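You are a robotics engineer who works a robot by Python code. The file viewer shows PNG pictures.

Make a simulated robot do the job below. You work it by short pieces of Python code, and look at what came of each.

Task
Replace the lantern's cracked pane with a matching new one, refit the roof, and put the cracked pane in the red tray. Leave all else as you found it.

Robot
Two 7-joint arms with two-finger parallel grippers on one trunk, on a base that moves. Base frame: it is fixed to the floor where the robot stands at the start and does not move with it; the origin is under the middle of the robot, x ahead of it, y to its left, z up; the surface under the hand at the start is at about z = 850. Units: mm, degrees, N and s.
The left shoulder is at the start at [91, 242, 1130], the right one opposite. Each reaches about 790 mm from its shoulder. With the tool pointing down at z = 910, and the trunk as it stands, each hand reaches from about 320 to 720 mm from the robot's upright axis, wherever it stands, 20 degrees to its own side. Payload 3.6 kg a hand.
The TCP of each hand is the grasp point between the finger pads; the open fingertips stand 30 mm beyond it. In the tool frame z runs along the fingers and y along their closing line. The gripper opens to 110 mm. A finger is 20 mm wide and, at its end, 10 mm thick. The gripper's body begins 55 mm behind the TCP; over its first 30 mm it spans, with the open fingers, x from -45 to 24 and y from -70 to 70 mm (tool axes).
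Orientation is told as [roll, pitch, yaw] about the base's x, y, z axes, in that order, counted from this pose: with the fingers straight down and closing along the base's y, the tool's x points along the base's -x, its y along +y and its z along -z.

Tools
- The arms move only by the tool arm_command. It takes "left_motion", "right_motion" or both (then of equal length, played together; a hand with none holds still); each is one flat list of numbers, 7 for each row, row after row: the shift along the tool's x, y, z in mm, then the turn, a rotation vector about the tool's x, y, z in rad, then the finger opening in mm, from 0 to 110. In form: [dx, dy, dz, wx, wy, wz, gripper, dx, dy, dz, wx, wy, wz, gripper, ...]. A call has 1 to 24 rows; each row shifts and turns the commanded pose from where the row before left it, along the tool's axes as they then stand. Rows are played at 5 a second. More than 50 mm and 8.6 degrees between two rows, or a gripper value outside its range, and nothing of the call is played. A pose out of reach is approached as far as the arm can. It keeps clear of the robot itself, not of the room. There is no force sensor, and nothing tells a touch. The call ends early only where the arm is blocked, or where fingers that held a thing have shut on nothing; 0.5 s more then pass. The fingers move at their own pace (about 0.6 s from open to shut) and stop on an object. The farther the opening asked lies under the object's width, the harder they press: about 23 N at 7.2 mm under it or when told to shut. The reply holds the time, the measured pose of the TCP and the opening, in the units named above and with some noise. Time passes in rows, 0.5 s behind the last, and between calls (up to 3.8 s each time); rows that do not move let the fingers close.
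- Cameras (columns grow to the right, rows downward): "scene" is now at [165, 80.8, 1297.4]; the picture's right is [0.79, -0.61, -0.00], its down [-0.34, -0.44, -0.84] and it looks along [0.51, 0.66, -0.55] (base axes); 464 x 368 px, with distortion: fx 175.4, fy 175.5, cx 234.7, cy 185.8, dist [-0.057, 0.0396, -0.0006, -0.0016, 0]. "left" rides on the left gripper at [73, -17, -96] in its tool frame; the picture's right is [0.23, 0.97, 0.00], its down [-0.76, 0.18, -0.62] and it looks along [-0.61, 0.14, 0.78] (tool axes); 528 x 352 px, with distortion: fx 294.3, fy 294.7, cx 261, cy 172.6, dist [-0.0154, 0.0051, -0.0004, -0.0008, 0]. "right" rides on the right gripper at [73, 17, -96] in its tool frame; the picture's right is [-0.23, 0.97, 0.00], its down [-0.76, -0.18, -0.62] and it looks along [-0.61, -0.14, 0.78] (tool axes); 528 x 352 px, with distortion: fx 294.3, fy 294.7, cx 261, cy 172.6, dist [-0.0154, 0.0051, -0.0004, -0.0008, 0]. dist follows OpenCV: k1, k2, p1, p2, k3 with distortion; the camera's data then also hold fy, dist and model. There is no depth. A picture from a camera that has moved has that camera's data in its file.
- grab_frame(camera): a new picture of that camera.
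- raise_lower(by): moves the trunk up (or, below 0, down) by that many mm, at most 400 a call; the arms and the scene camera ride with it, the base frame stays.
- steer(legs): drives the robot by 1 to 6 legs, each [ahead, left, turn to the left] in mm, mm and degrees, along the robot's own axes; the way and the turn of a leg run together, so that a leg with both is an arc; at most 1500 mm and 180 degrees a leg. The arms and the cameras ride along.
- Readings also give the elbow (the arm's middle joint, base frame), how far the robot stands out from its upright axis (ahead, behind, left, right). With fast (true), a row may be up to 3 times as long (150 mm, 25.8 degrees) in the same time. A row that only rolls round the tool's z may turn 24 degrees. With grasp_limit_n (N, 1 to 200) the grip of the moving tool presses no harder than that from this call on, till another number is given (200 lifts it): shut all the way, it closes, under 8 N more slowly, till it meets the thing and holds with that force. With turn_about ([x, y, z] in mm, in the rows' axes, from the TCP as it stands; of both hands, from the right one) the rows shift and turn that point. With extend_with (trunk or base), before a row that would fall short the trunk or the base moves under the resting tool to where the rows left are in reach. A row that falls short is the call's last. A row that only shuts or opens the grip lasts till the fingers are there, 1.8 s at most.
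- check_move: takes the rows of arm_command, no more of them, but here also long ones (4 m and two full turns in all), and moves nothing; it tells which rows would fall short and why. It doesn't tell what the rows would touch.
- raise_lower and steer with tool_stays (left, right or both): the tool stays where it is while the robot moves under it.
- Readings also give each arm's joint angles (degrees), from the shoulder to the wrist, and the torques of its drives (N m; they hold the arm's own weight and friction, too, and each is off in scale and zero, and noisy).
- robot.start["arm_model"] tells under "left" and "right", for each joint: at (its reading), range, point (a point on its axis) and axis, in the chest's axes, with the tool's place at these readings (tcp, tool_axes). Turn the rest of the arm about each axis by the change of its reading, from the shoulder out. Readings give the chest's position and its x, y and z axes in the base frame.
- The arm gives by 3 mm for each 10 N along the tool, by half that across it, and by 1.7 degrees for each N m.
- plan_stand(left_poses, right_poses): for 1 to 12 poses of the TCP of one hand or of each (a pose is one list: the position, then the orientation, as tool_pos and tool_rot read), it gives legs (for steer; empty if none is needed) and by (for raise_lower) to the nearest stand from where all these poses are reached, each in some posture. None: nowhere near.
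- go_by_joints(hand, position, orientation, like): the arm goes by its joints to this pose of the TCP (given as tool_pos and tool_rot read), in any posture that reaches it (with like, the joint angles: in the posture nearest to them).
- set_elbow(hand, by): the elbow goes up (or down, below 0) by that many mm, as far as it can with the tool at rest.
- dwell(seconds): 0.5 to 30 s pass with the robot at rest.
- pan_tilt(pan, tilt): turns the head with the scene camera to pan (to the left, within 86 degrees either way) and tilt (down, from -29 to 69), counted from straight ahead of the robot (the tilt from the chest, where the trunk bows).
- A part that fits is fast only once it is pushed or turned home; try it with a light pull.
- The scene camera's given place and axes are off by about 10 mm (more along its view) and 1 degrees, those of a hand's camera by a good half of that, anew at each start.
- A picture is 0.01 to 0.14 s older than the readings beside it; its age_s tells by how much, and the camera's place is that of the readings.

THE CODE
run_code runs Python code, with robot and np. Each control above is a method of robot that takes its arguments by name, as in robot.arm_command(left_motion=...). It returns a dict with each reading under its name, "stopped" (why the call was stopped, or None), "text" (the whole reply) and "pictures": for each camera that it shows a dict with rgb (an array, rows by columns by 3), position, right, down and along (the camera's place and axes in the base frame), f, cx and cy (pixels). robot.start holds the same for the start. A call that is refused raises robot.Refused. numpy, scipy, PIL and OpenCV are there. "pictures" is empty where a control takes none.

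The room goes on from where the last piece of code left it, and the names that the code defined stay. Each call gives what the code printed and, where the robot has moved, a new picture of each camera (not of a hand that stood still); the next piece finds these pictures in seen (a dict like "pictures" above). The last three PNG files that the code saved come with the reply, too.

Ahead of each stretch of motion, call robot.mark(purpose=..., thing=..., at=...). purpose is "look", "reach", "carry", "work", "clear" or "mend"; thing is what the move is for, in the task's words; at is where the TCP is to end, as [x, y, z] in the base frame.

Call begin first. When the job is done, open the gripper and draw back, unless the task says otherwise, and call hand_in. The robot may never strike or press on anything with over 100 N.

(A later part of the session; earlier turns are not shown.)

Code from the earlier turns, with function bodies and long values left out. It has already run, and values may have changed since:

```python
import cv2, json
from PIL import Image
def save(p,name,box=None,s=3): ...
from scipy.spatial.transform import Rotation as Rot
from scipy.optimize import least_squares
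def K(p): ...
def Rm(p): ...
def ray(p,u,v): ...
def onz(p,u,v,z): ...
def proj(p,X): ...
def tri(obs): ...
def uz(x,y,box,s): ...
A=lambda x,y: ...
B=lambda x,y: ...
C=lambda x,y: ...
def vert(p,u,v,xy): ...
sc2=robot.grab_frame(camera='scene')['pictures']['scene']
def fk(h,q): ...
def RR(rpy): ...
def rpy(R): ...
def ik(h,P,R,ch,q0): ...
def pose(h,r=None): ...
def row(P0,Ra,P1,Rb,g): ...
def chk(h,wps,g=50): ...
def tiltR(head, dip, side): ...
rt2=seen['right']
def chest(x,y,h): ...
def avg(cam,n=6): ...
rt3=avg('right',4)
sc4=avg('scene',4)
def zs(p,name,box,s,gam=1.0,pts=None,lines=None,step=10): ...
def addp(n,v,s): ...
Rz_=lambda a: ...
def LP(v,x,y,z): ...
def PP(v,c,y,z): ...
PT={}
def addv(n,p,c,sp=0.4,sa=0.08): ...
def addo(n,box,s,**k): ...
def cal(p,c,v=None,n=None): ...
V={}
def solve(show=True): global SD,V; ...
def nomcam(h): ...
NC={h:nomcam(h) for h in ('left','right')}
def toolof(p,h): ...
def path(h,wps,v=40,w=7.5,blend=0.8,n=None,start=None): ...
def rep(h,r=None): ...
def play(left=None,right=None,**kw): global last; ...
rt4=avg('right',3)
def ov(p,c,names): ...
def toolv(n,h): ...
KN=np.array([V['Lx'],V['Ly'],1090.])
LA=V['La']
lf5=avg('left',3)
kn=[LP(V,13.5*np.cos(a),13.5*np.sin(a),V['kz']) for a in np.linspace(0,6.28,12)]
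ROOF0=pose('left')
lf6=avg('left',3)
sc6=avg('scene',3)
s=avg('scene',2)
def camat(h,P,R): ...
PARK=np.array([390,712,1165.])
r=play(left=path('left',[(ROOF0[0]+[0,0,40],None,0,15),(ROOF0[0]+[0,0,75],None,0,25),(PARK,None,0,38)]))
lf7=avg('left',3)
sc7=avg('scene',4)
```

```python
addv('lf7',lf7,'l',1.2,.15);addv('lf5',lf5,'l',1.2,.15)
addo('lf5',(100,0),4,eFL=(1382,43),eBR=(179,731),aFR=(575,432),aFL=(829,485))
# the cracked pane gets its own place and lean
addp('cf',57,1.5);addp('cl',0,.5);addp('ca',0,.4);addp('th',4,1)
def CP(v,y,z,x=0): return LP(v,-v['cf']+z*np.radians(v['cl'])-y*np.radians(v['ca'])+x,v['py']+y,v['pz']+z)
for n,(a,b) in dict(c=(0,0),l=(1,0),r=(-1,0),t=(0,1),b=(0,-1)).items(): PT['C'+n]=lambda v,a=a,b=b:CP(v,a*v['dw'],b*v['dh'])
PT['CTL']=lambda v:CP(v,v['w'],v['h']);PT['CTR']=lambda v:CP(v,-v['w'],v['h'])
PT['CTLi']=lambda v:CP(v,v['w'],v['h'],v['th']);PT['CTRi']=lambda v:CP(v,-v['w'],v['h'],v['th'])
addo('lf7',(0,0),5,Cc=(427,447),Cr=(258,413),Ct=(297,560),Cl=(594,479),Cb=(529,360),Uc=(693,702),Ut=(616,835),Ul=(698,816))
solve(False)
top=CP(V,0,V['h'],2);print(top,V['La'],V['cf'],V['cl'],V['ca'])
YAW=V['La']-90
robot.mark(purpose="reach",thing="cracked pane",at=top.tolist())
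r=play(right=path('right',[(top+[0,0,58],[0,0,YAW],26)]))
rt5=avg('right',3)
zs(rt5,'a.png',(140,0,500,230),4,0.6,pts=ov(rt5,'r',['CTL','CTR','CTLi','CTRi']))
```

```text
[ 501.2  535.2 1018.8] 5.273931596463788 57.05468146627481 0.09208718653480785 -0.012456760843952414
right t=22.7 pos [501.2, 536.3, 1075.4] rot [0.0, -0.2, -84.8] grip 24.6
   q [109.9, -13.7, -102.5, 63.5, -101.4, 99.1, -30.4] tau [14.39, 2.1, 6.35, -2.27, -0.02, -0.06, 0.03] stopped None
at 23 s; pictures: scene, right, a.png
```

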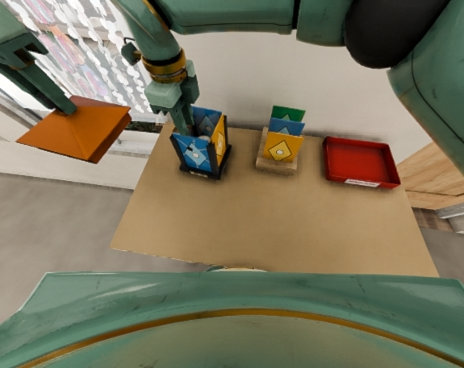

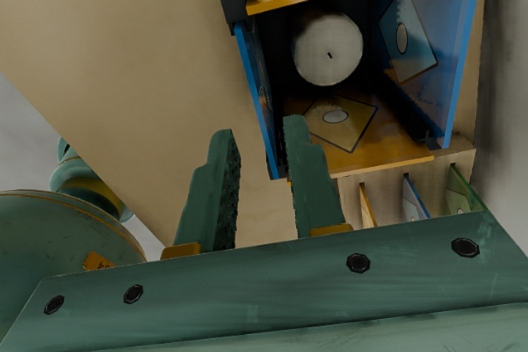

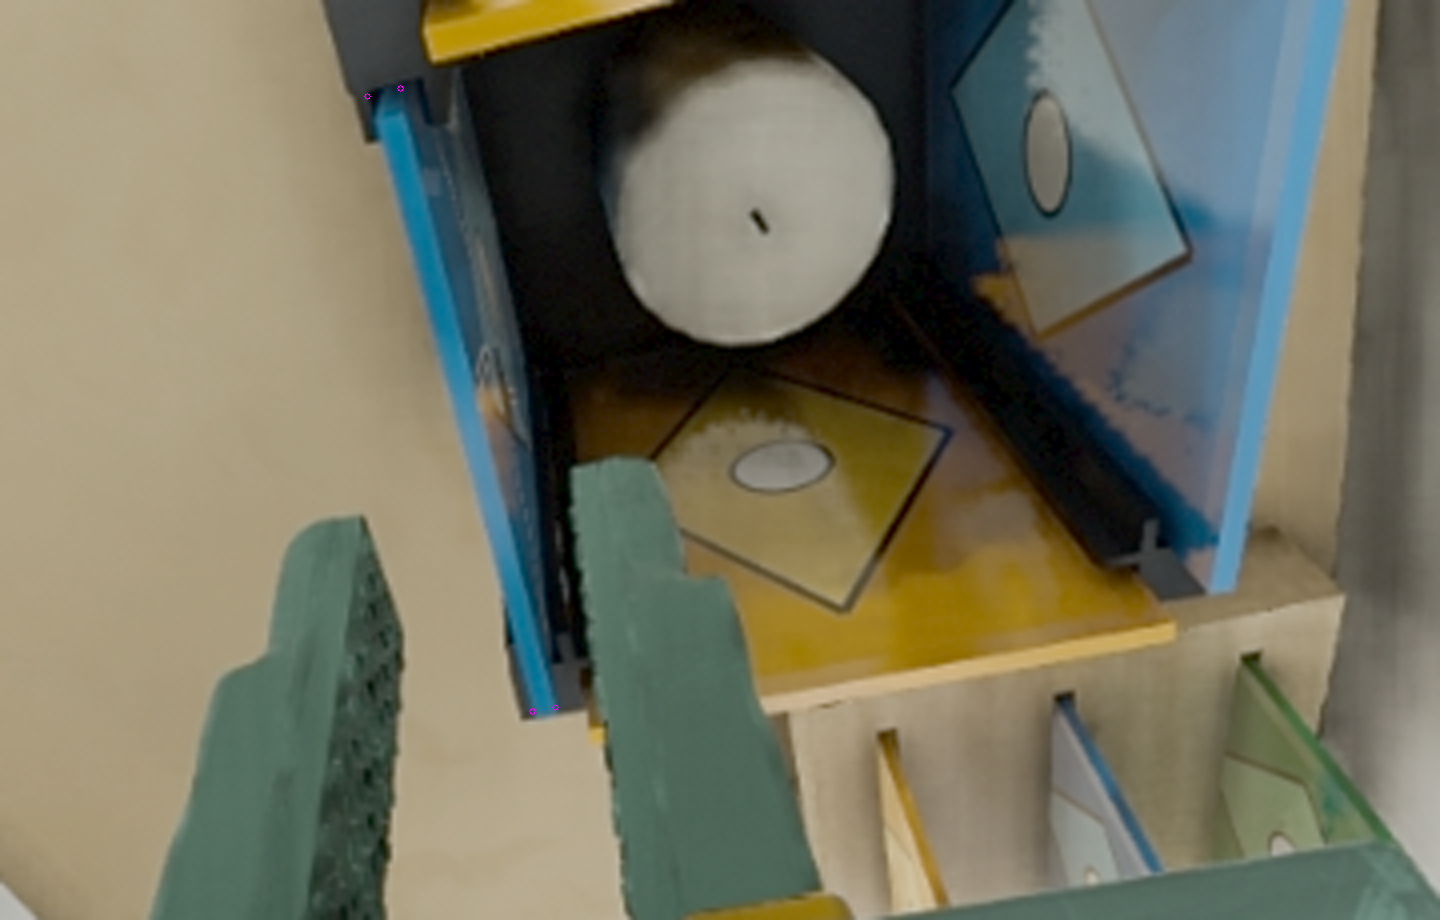

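```python
rt5=avg('right',8)
zs(rt5,'a.png',(210,0,280,55),16,0.5);zs(rt5,'b.png',(255,145,305,195),16,0.5);zs(avg('left',6),'c.png',(85,100,145,155),16,0.5)
```

```text
at 23 s; pictures: a.png, b.png, c.png
```

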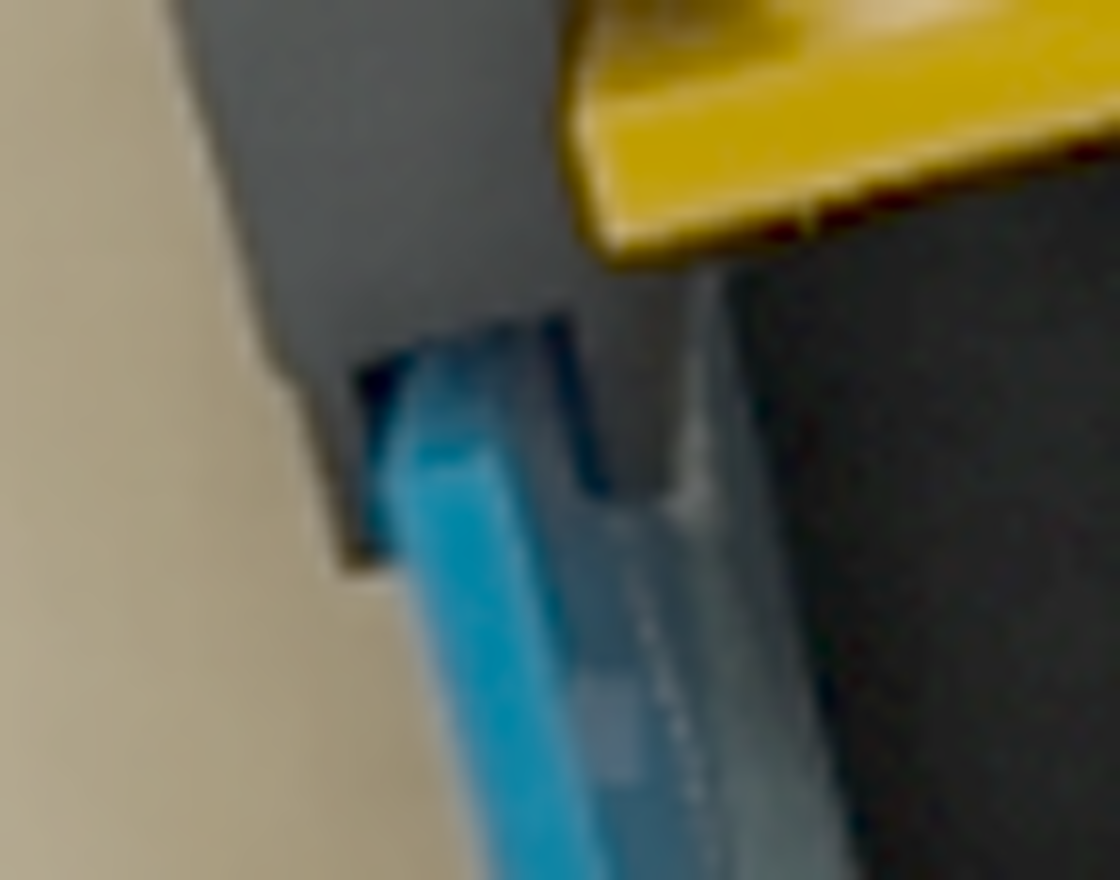

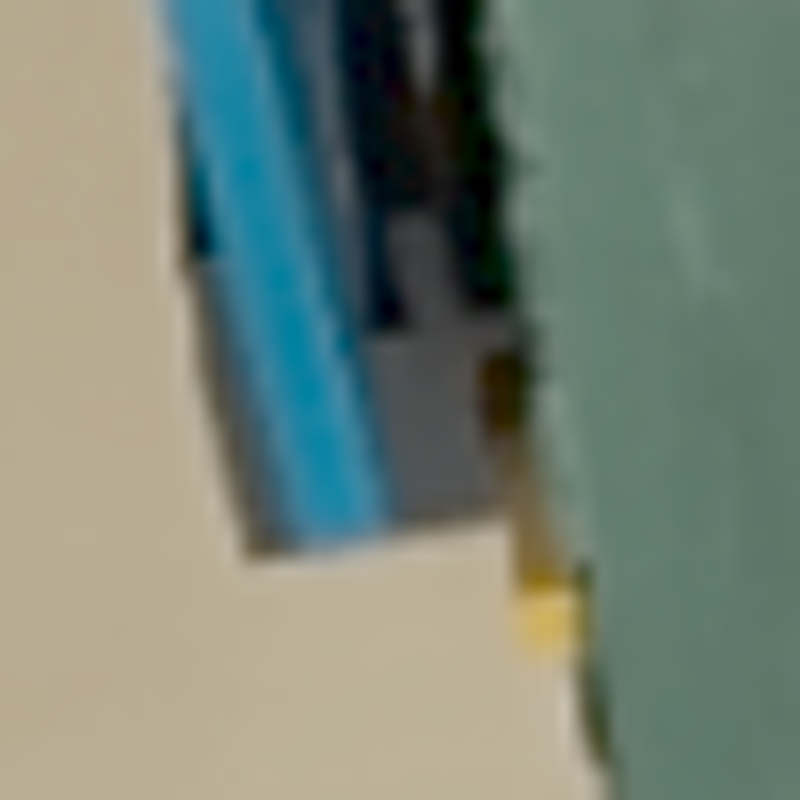

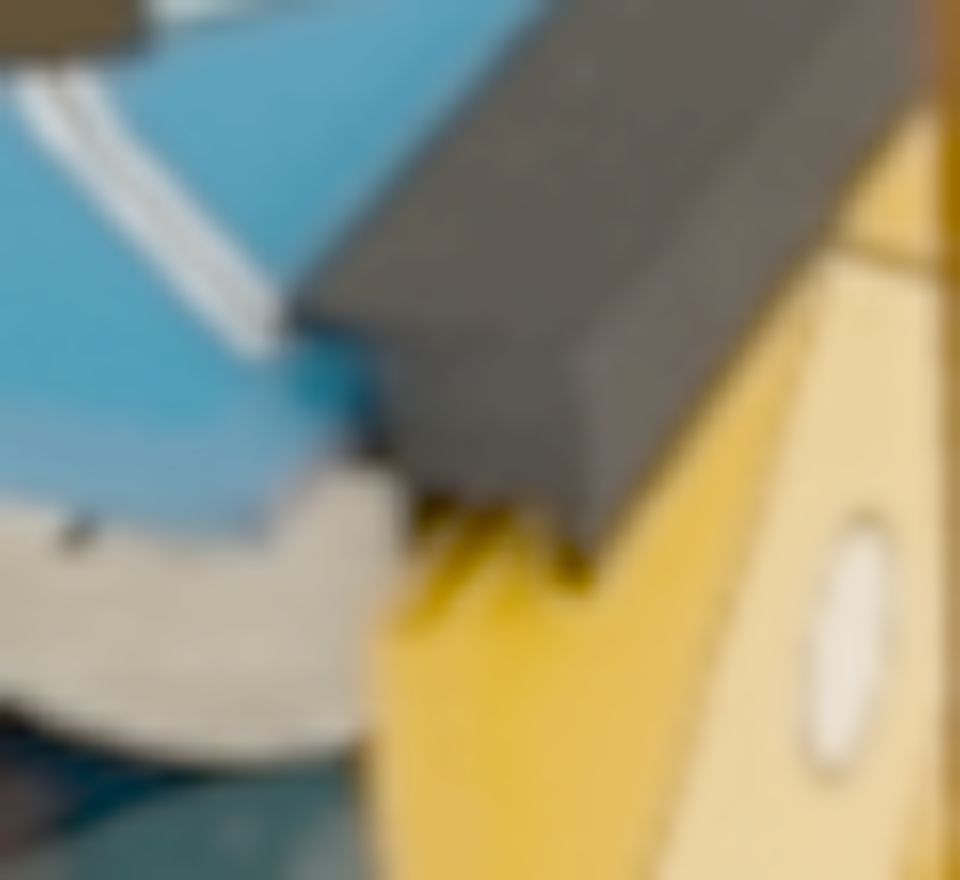

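```python
for n,v,s in [('qz',1003,8),('go',58.5,3),('gi',51.5,3),('gw',50,3),('gl',44,3),('po',60.5,3)]: addp(n,v,s)
for n,s in (('L',1),('R',-1)):
    PT['q'+n+'o']=lambda v,s=s:LP(v,-v['go'],s*v['gw'],v['qz']);PT['q'+n+'i']=lambda v,s=s:LP(v,-v['gi'],s*v['gw'],v['qz'])
    PT['q'+n+'lo']=lambda v,s=s:LP(v,-v['po'],s*v['gl'],v['qz']);PT['q'+n+'li']=lambda v,s=s:LP(v,-v['gi'],s*v['gl'],v['qz'])
    PT['q'+n+'c']=lambda v,s=s:LP(v,-v['po'],s*v['po'],v['qz'])
PT['qBRc']=lambda v:LP(v,v['po'],-v['po'],v['qz'])
PT['Sic']=lambda v:LP(v,0,-v['pf']+v['th'],v['pz']);PT['Sit']=lambda v:LP(v,0,-v['pf']+v['th'],v['pz']+v['dh'])
PT['Kic']=lambda v:LP(v,v['pf']-v['th'],0,v['pz']);PT['Kit']=lambda v:LP(v,v['pf']-v['th'],0,v['pz']+v['dh'])
addv('rt5',rt5,'r',1.2,.15)
addo('rt5',(210,0),16,qLo=(355,368),qLi=(568,310),qLlo=(338,577),qLli=(608,500),CTL=(380,468),CTLi=(503,437))
addo('rt5',(255,145),16,qRi=(412,328),qRli=(387,220),qRlo=(182,268),qRc=(245,562),CTR=(305,556),CTRi=(393,540))
addo('rt5',(140,0),4,Sic=(781,466),Sit=(846,612),Kic=(1048,152),Kit=(1193,258),qBRc=(1206,594))
addo('lf7',(85,100),16,qLlo=(280,312),qLc=(575,345))
solve()
P,R=toolv('rt5','right');print(P,np.round(rpy(R),2).tolist(),CP(V,0,V['h'],V['th']/2),LP(V,-(V['go']+V['gi'])/2,0,V['qz']))
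```

```text
sc rms 0.25 {}
sc2 rms 0.22 {}
sc4 rms 0.24 {}
lf rms 0.14 {}
lf2 rms 0.28 {}
lf3 rms 0.21 {}
rt2 rms 0.17 {}
rt3 rms 0.22 {}
tr rms 0.23 {}
tl rms 0.20 {}
lf4 rms 0.27 {}
rt4 rms 0.21 {}
lf7 rms 0.29 {'qLc': [0.5, 0.8]}
lf5 rms 0.18 {}
rt5 rms 0.29 {'Kit': [0.2, -1.0]}
st0=-7.97±1.36 sr0=-0.69±0.17 st1=-1.86±1.48 sr1=-0.37±0.14 st2=1.67±1.47 sr2=-0.17±0.13 lt0=-5.06±0.36 lr0=0.42±0.10 lt1=-4.20±0.53 lr1=-0.02±0.08 lt2=-5.39±0.84 lr2=0.37±0.06 rt0=-0.30±0.34 rr0=0.25±0.10 rt1=-2.09±0.54 rr1=0.45±0.08 rt2=-4.83±0.84 rr2=0.19±0.06 Lx=555.64±0.67 Ly=539.57±0.57 La=5.30±0.09 e=74.04±0.23 ez=1022.62±0.99 b=70.54±0.25 tz=852.31±1.35 bz=866.64±1.30 pf=56.90±0.25 py=0.26±0.18 pz=943.98±1.04 dw=36.14±0.13 dh=55.76±0.25 w=48.60±0.15 h=75.03±0.33 kz=1085.65±1.07 sk=64.96±0.65 skz=994.87±1.49 Yx=609.76±0.79 Yy=307.18±0.60 Ya=-0.16±0.33 Yl=-1.96±0.19 Bx=664.34±0.88 By=314.85±0.63 Ba=0.11±0.34 Bl=-2.36±0.24 Gx=718.59±1.01 Gy=322.50±0.67 Ga=0.03±0.35 Gl=-2.15±0.30 Ra=8.12±0.34 Rz=930.81±1.11 gx=22.94±0.36 gz=-63.25±0.73 g1=25.22±0.16 g2=45.95±0.29 fx=9.57±0.10 fy=55.72±0.26 fz=29.87±0.58 ap=15.97±0.11 apz=1055.88±1.03 cf=56.90±0.24 cl=0.16±0.18 ca=-0.05±0.14 th=3.99±0.19 qz=1003.83±1.04 go=58.41±0.33 gi=51.23±0.25 gw=48.96±0.22 gl=43.02±0.20 po=60.78±0.25
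[ 501.3  535.5 1074.6] [-0.01, -0.19, -84.77] [ 501.2  534.8 1019. ] [ 501.1  534.5 1003.8]
at 23 s; pictures: none, as the robot has not moved
```

```python
YAW=V['La']-90
GP=np.array([501.15,534.7,1019.0])
r=play(right=path('right',[(GP,[0,0,YAW],20,28)],start=toolv('rt5','right')))
rt6=avg('right',6)
c=camat('right',GP,RR([0,0,YAW]))
nm=['CTL','CTLi','qLo','qLi','qLlo','qLli','Kic','Kit']
zs(rt6,'a.png',(200,0,310,110),10,0.5,pts=proj(c,[PT[a](V) for a in nm]))
```

```text
right t=24.2 pos [502.8, 534.2, 1019.1] rot [0.0, -0.1, -84.7] grip 19.7
   q [103.7, -13.8, -105.2, 64.2, -103.8, 93.5, -27.0] tau [15.56, 1.21, 6.59, -1.7, 0.05, 0.05, 0.0] stopped None
at 24 s; pictures: scene, right, a.png
```

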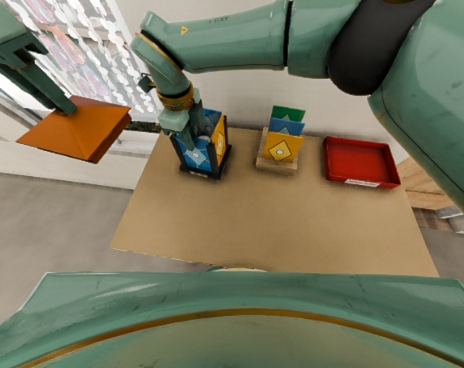

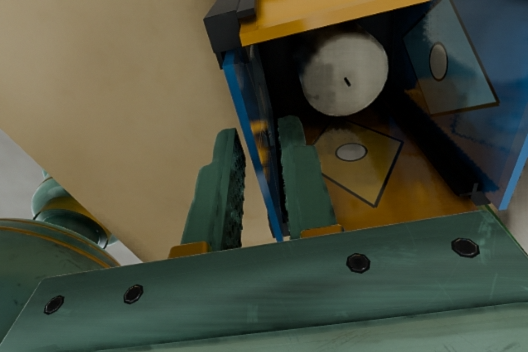

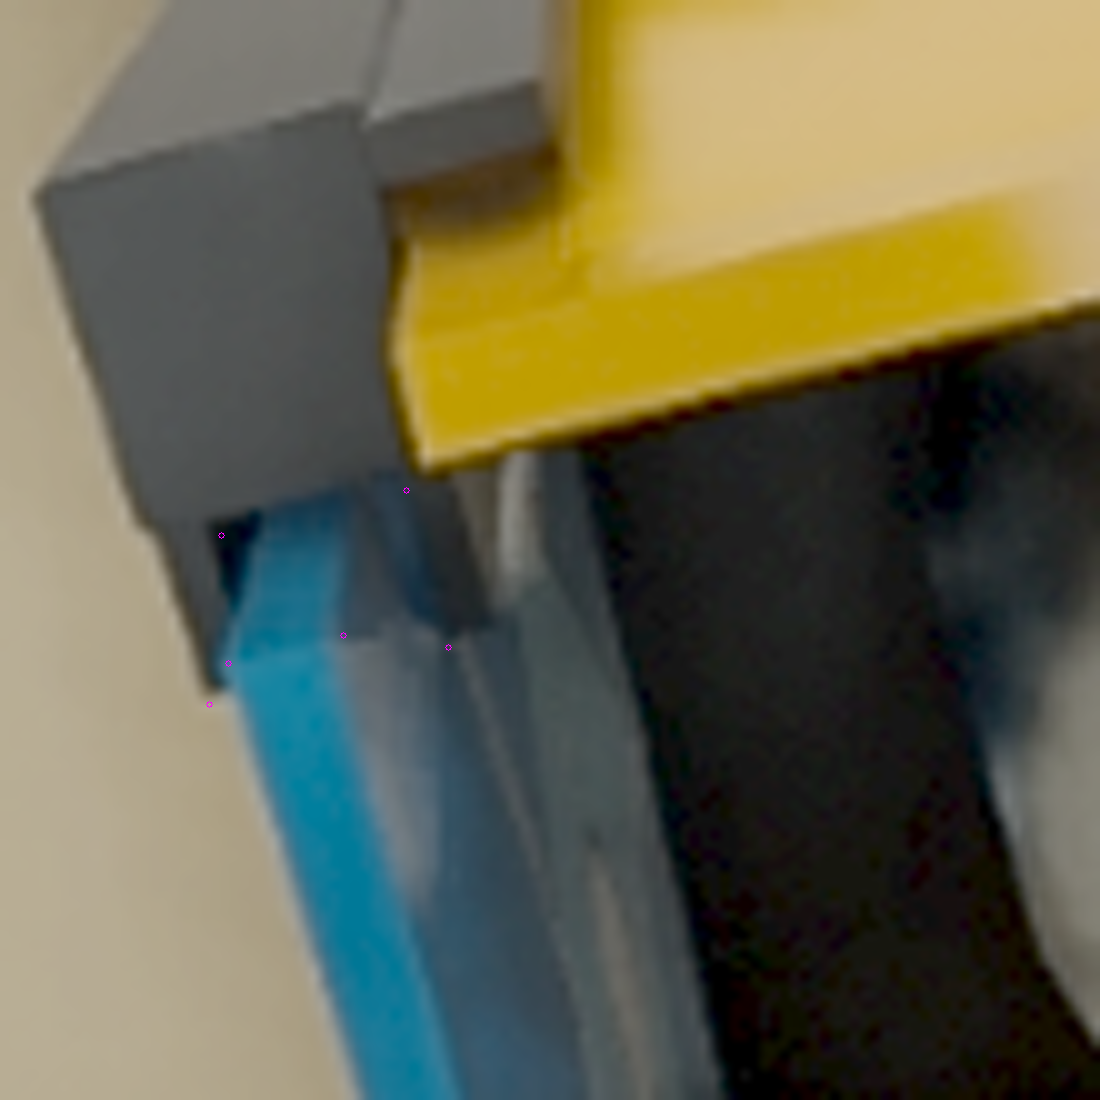

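```python
addv('rt6',rt6,'r',1.2,.15)
addo('rt6',(200,0),10,qLo=(207,521),qLlo=(203,695),qLli=(435,635),qLc=(33,197),CTL=(222,663),CTLi=(335,637))
robot.mark(purpose="work",thing="cracked pane",at=(GP+[0,0,145]).tolist())
r=play(right=[[0,0,0,0,0,0,0]],grasp_limit_n=18)
rt7=avg('right',4)
P,R=pose('right')
r=play(right=path('right',[(P+[0,0,15],None,0,10),(P+[0,0,145],None,0,17)]))
rt8=avg('right',6);lf8=avg('left',4);sc8=avg('scene',4);OUTr=r
zs(rt8,'a.png',(200,0,380,160),6,0.6);zs(lf8,'b.png',(0,20,170,260),5,0.7);zs(sc8,'c.png',(110,0,270,190),6,0.7)
```

```text
right t=25.3 pos [502.0, 534.6, 1020.1] rot [-0.1, -0.2, -84.7] grip 3.3
   q [103.8, -13.9, -105.2, 64.0, -103.7, 93.7, -27.2] tau [15.6, 0.15, 6.47, -2.01, 0.13, 0.11, 0.04] stopped None
right t=28.0 pos [501.2, 533.9, 1165.3] rot [-0.2, -0.3, -84.7] grip 3.1
   q [120.3, -14.5, -100.2, 58.1, -96.5, 108.7, -39.1] tau [15.3, 3.31, 6.04, -3.15, 0.0, 0.07, 0.02] stopped None
at 28 s; pictures: scene, right, a.png, b.png, c.png
```

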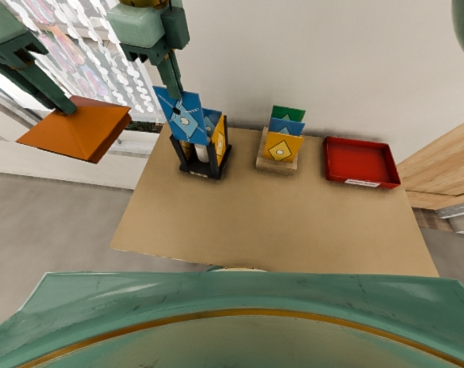

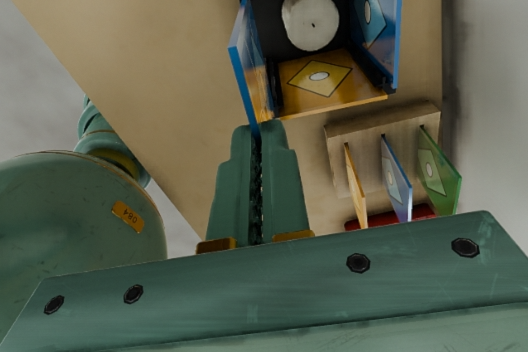

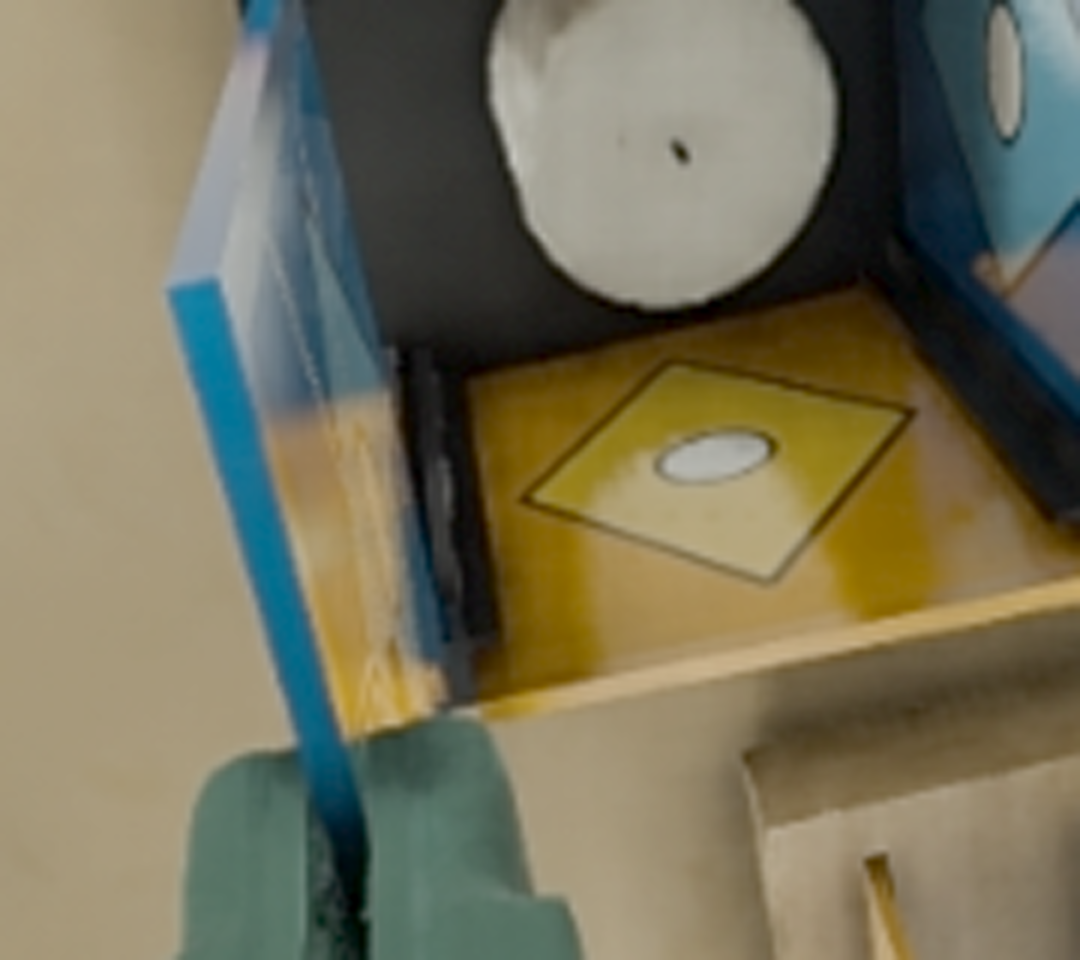

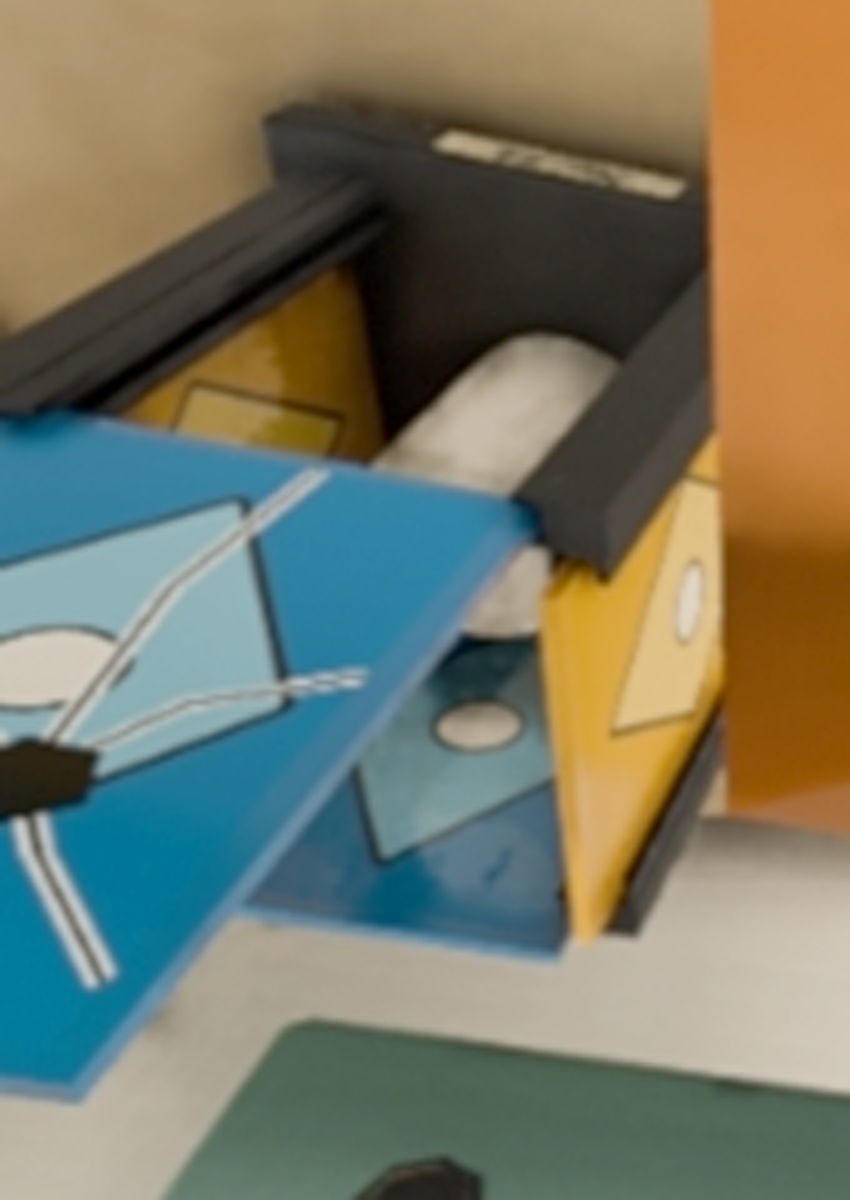

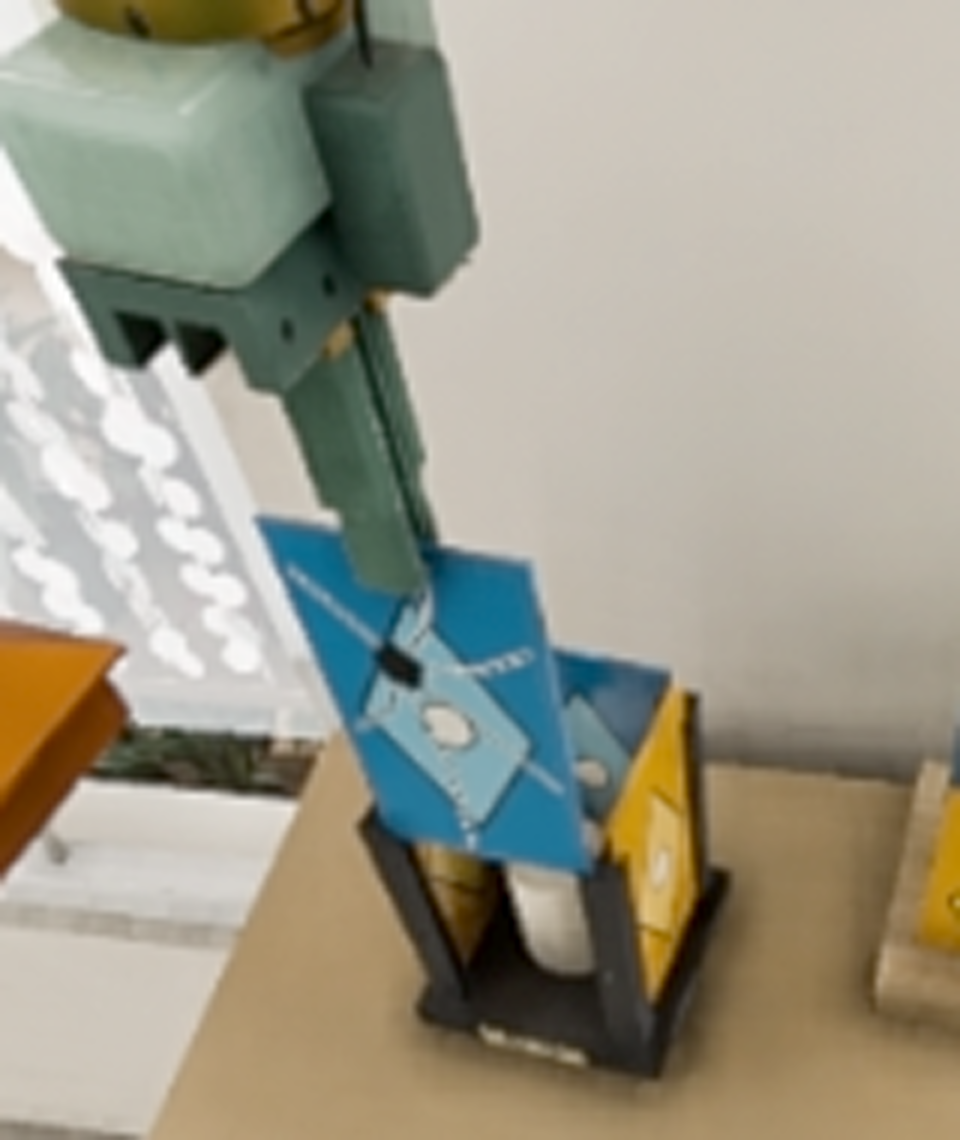

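```python
def rect(cx,cy,a,hx,hy,z):
    c=[np.array([cx,cy,z])+Rz_(a)@np.array([i*hx,j*hy,0]) for i,j in((-1,1),(-1,-1),(1,-1),(1,1))];return c
def rl(p,c):
    q=proj(p,c);return [(q[i],q[(i+1)%4]) for i in range(4)]
s4=cal(sc4,'s',V,'sc4');r2=cal(rt2,'r',V,'rt2');r4=cal(rt4,'r',V,'rt4');r3=cal(rt3,'r',V,'rt3');s2=cal(sc2,'s',V,'sc2')
for z in (884,):
    c=np.array([onz(s4,*C(*q),z) for q in[(978,535),(1204,552),(1164,430),(977,407)]]);print(c,c.mean(0))
    c=np.array([onz(s2,*C(*q),z) for q in[(695,492),(887,491),(862,409),(697,408)]]);print(c,c.mean(0))
n12=np.array([np.cos(np.radians(12.3)),np.sin(np.radians(12.3)),0])
print('wall',onz(s2,*C(1000,683),0)@n12,onz(s4,*C(395,567),0)@n12,'table back',onz(s2,*C(878,420),852),onz(s2,*C(878,420),852)@n12,'corner',onz(s2,*C(1016,772),852))
TR=(722,43,11.7,85,110,884)
zs(r2,'a.png',(230,110,400,240),6,0.7,lines=rl(r2,rect(*TR)));zs(r4,'b.png',(330,100,490,240),6,0.7,lines=rl(r4,rect(*TR)));zs(s4,'c.png',(310,120,430,210),8,0.7,lines=rl(s4,rect(*TR)))
```

```text
[[601.7 145.2 884. ]
 [665.4 -77.  884. ]
 [826.6 -42.4 884. ]
 [783.  169.5 884. ]] [719.2  48.8 884. ]
[[617.3 134.2 884. ]
 [665.4 -74.8 884. ]
 [825.5 -44.1 884. ]
 [779.6 169.6 884. ]] [722.   46.2 884. ]
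wall 862.753829790835 835.5874018021273 table back [854.8 -72.5 852. ] 819.7414004629941 corner [ 383.7 -182.9  852. ]
at 28 s; pictures: a.png, b.png, c.png
```

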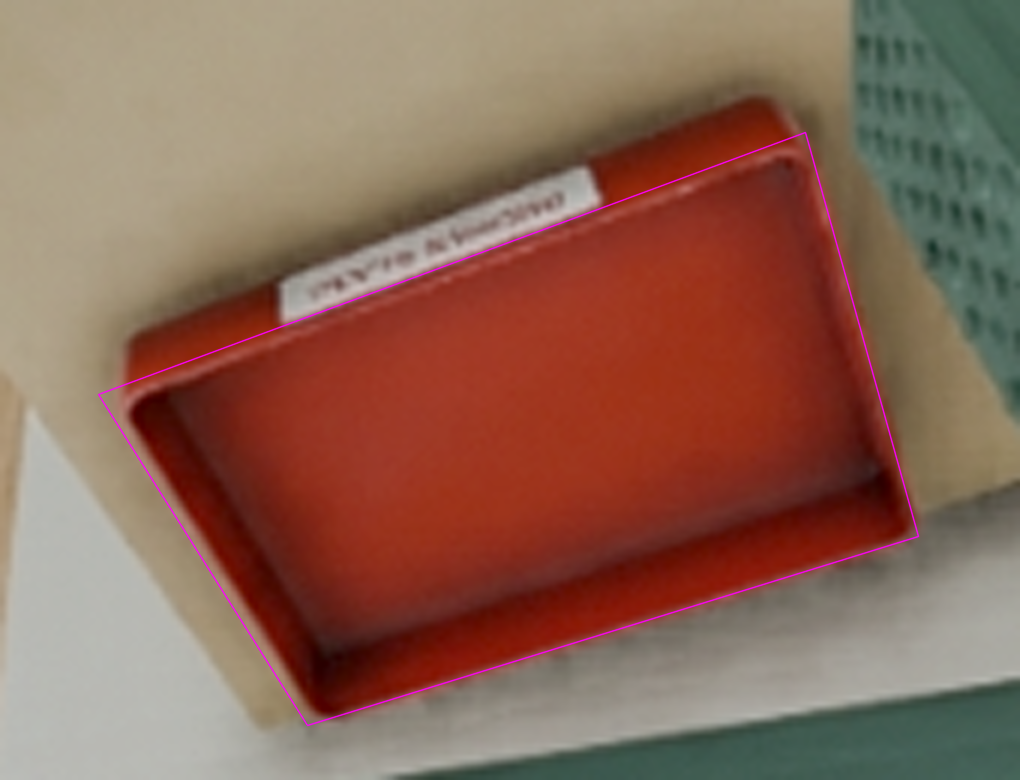

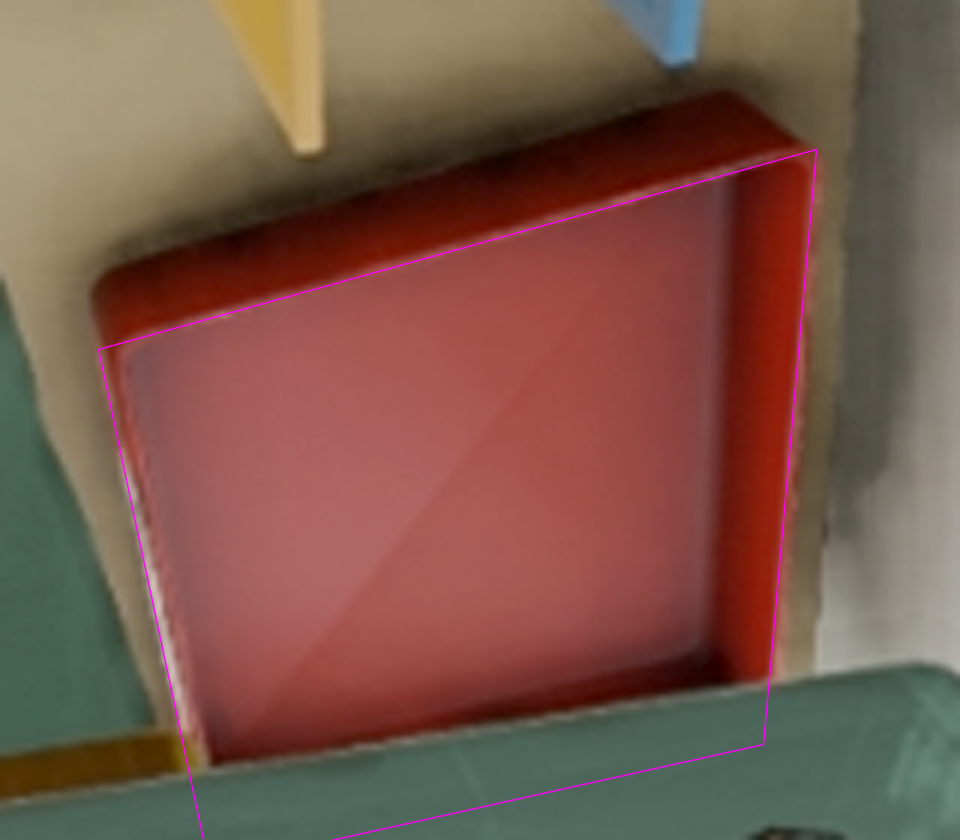

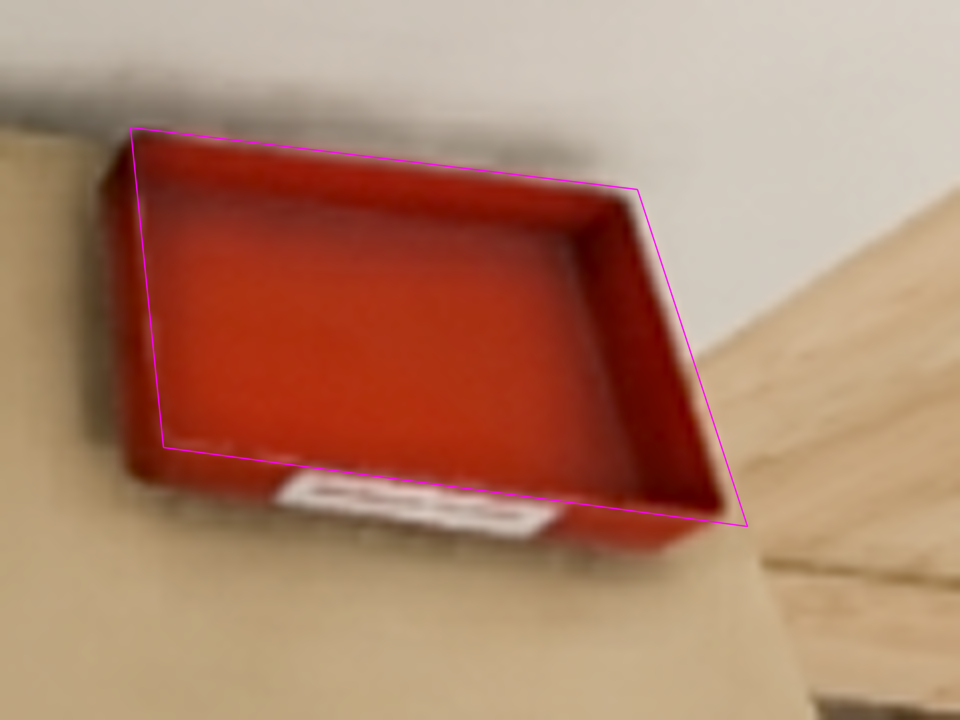

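```python
TC=np.array([724,47,0.]);Tt=lambda u,v,z:TC+Rz_(12)@np.array([u,v,z])
RT=tiltR(97.4,47,-1);EDGE=Tt(-5,92,858.5);PF=EDGE-RT[:,2]*151;print(PF,rpy(RT))
P,R=pose('right')
wps=[(P+[0,0,24],R,0,20),([585,250,1180],RR([0,0,-135]),0),([690,60,1095],tiltR(97.4,75,-1),0),(PF+[0,0,35],RT,0,30)]
rows=path('right',wps,v=36,w=6.5);print(len(rows))
def sim(h,rows):
    P,R=pose(h);o=[]
    for q in rows:
        P=P+R@np.array(q[:3]);R=R@Rot.from_rotvec(q[3:6]).as_matrix();o.append((P,R))
    return o
for P_,R_ in sim('right',rows)[::2]: print(P_,P_+R_@[49,0,151],P_+R_@[-49,0,151],round((P_+R_@[100,17,-105])@n12))
chk('right',[(w[0],w[1]) for w in wps],0)
```

```text
[713.2  33.8 968.9] [ -43.     0.  -172.6]
22
[ 501.2  533.9 1171.5] [ 496.2  581.9 1020.2] [ 505.3  484.3 1020.8] 633
[ 511.2  500.1 1188.2] [ 511.3  548.4 1037. ] [ 510.2  450.4 1037.4] 645
[ 531.4  431.7 1186. ] [ 541.8  479.  1034.8] [ 520.1  383.5 1035.1] 669
[ 551.5  363.4 1183.7] [ 571.9  407.6 1032.6] [ 530.6  318.7 1032.8] 691
[ 571.7  295.1 1181.5] [ 601.1  334.1 1030.4] [ 542.1  255.9 1030.5] 708
[ 596.3  229.7 1170.9] [ 631.5  265.8 1020.3] [ 557.5  201.5 1019.5] 728
[ 628.3  171.6 1144.9] [665.8 211.4 995.8] [580.5 163.1 993.8] 752
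[ 660.5  113.5 1118.9] [700.8 156.4 971.5] [607.6 126.1 969.8] 771
[ 689.5   62.  1090.7] [732.2 111.6 946. ] [635.2  97.7 945.8] 783
[ 701.5   47.  1049.8] [740.7 125.7 917.6] [643.5 113.1 917.6] 789
[ 711.6   35.7 1010.4] [747.4 140.3 896.4] [650.2 127.6 896.4] 796
every row is in reach
at 28 s; pictures: scene
```

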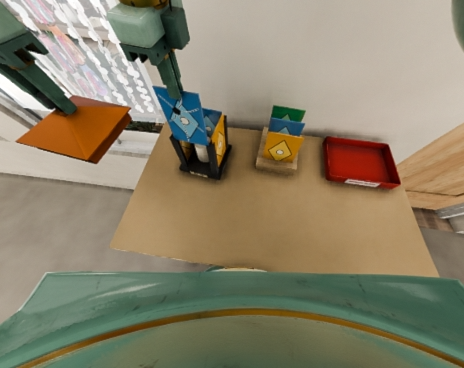

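```python
wps=[(P+[0,0,24],R,0,20),([572,215,1185],RR([0,0,-138]),0),([688,58,1092],tiltR(97.4,73,-1),0),(PF+[0,0,30],RT,0,30)]
rows=path('right',wps,v=37,w=6.5);print(len(rows))
robot.mark(purpose="carry",thing="cracked pane",at=PF.tolist())
r=play(right=rows)
rt9=avg('right',4);sc9=avg('scene',4)
TR=(724,47,12,83,108,884)
c9=cal(rt9,'r');s9=cal(sc9,'s');P,R=pose('right');pc=[P+R@[a,2,b] for a,b in((48.6,0),(-48.6,0),(-48.6,151),(48.6,151))]
zs(c9,'a.png',(60,0,460,260),3,0.7,lines=rl(c9,rect(*TR))+rl(c9,rect(724,47,12,79,104,856)),pts=proj(c9,pc));zs(s9,'b.png',(300,70,464,210),7,0.7,pts=proj(s9,pc))
```

```text
22
right t=33.5 pos [712.6, 32.9, 997.1] rot [-43.2, 0.4, -172.5] grip 3.1
   q [90.8, 75.8, -100.7, 80.8, -65.3, 77.6, -20.3] tau [10.54, 0.18, 8.3, -0.2, 0.93, 0.46, 0.01] stopped None
at 34 s; pictures: scene, right, a.png, b.png
```

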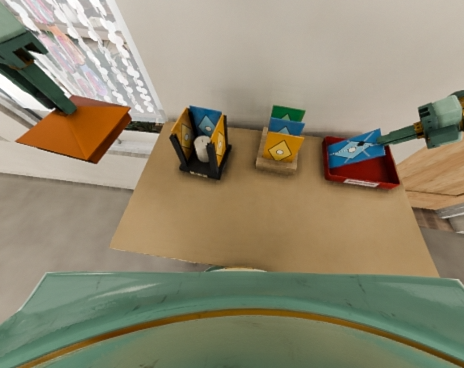

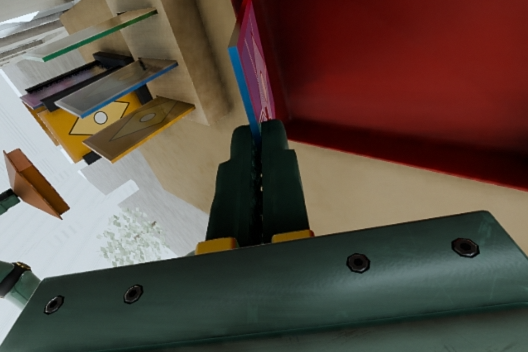

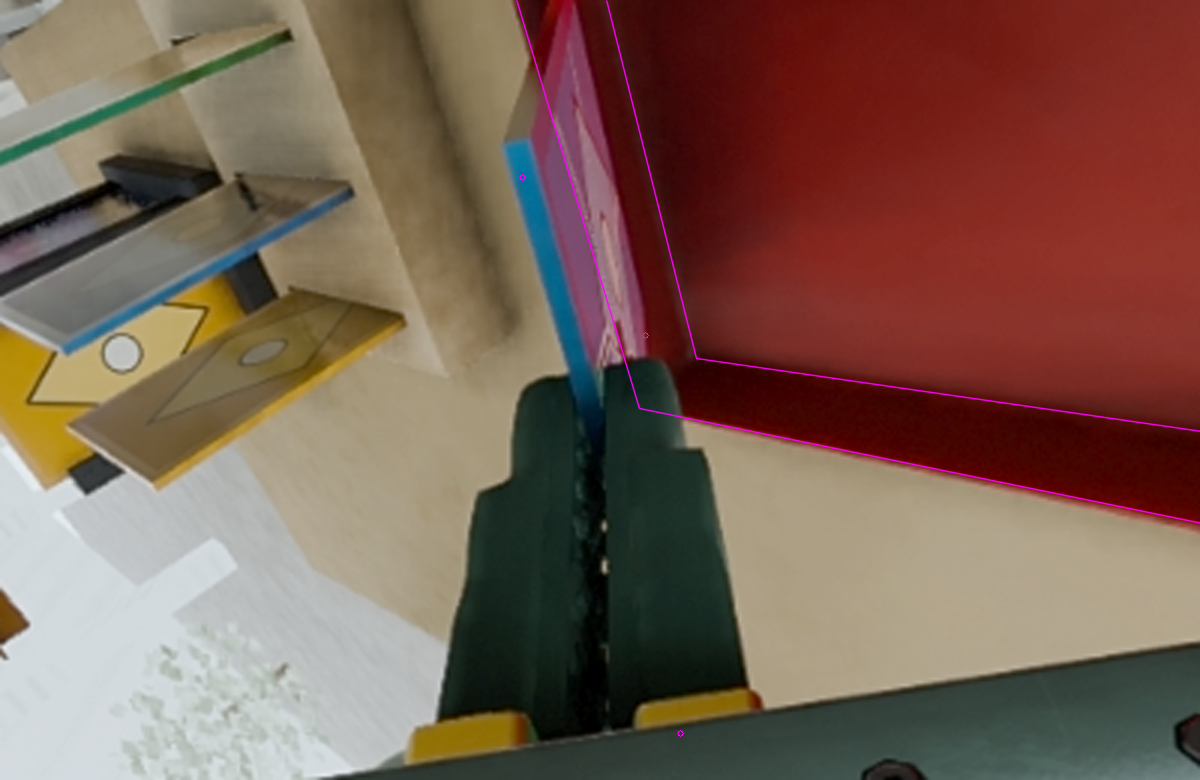

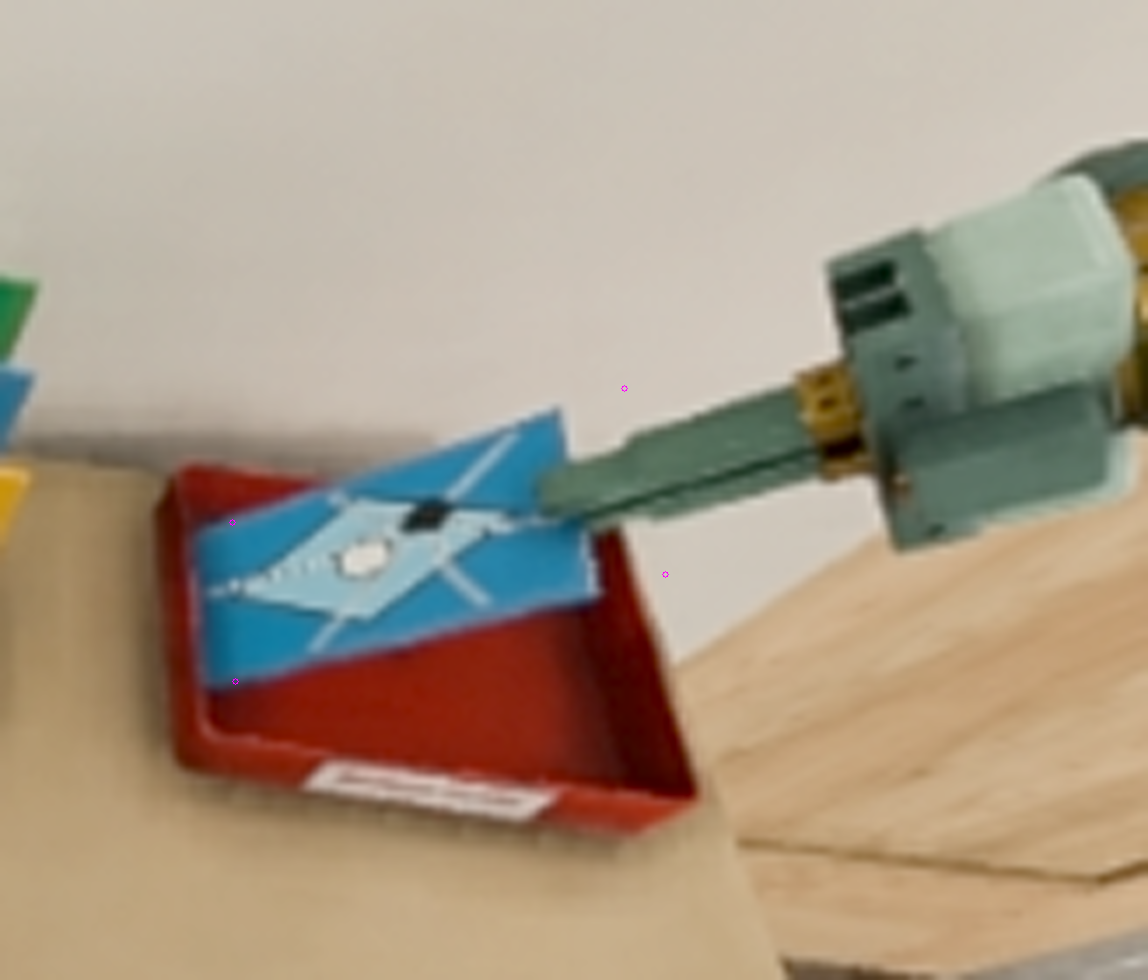

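```python
im=np.hstack([p['rgb'][0:150,205:305] for p in (rt6,rt7,rt8,rt9)]);im=(255*(im/255.)**.6).astype(np.uint8)
Image.fromarray(cv2.resize(im,None,fx=4,fy=4,interpolation=cv2.INTER_CUBIC)).save('a.png')
def fitpane(obs,P0,R0_,L=None):
    # obs: (camera, point in pane frame [x,y,z from top centre], pixel)
    def f(x):
        R=R0_@Rot.from_rotvec(np.radians(x[3:6])).as_matrix();P=P0+R0_@x[:3]
        return np.r_[np.concatenate([proj(c,P+R@np.array(q,float))[0]-np.array(u) for c,q,u in obs])/0.4,x[:3]/20,x[3:6]/5]
    s=least_squares(f,np.zeros(6));print('offset',np.round(s.x,2).tolist(),'res',np.round(s.fun[:-6]*.4,1).tolist());x=s.x
    return P0+R0_@x[:3],R0_@Rot.from_rotvec(np.radians(x[3:6])).as_matrix()
Z=lambda x,y:uz(x,y,(300,70),7)
P,R=pose('right');ch_=camat('right',P,R)
obs=[(s9,[48.6,-2,0],Z(560,406)),(s9,[-48.6,-2,0],Z(598,591)),(s9,[48.6,-2,150],Z(195,533)),(s9,[-48.6,-2,150],Z(205,689)),(s9,[0,-2,75],Z(364,558)),(s9,[-36.1,-2,75],Z(362,619)),(s9,[36.1,-2,75],Z(360,499)),(ch_,[48.6,-2,0],uz(504,144,(60,0),3)),(ch_,[48.6,2,0],uz(529,139,(60,0),3))]
Pp,Rp=fitpane(obs,P,R)
for a in(48.6,-48.6): print(Rz_(-12)@(Pp+Rp@[a,0,150]-TC))
P8,R8=pose('right',OUTr);s8=cal(sc8,'s',V,'sc4');l8=cal(lf8,'l',V,'lf7');c8=camat('right',P8,R8)
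Z=lambda x,y:uz(x,y,(110,0),6);Y=lambda x,y:uz(x,y,(0,20),5)
obs=[(s8,[48.6,-2,0],Z(254,519)),(s8,[-48.6,-2,0],Z(530,565)),(s8,[-48.6,-2,150],Z(584,872)),(s8,[0,-2,75],Z(447,727)),(l8,[0,-2,130.8],Y(243,497)),(l8,[36.1,-2,75],Y(288,706)),(l8,[48.6,2,0],Y(82,1102)),(c8,[48.6,-2,0],uz(166,290,(200,0),6)),(c8,[48.6,2,0],uz(218,279,(200,0),6))]
Pq,Rq=fitpane(obs,P8,R8);print(Pq+Rq@[0,0,150])
im=np.hstack([p['rgb'][120:200,160:410] for p in (sc7,)]);im=np.vstack([im,sc9['rgb'][120:200,160:410]])
Image.fromarray(cv2.resize(im,None,fx=6,fy=6,interpolation=cv2.INTER_CUBIC)).save('b.png')
```

```text
offset [0.45, 1.21, 19.61, -1.88, 0.39, -1.35] res [0.1, -0.5, -0.6, -0.4, -0.0, 0.1, -1.2, 0.6, 0.2, -0.1, 1.2, 0.5, 0.0, -0.5, -0.8, 0.5, 0.8, -0.5]
[ 45.6  96.4 870.7]
[-51.4 102.8 868. ]
offset [0.73, -0.42, 17.72, -0.73, -0.02, 0.69] res [-0.7, -0.9, -0.5, -0.2, 1.9, 1.1, 0.1, -0.7, 0.2, -0.1, 0.6, -0.2, 0.0, -0.2, -0.7, 0.4, 0.8, -0.1]
[502.1 533.8 997.6]
at 34 s; pictures: a.png, b.png
```

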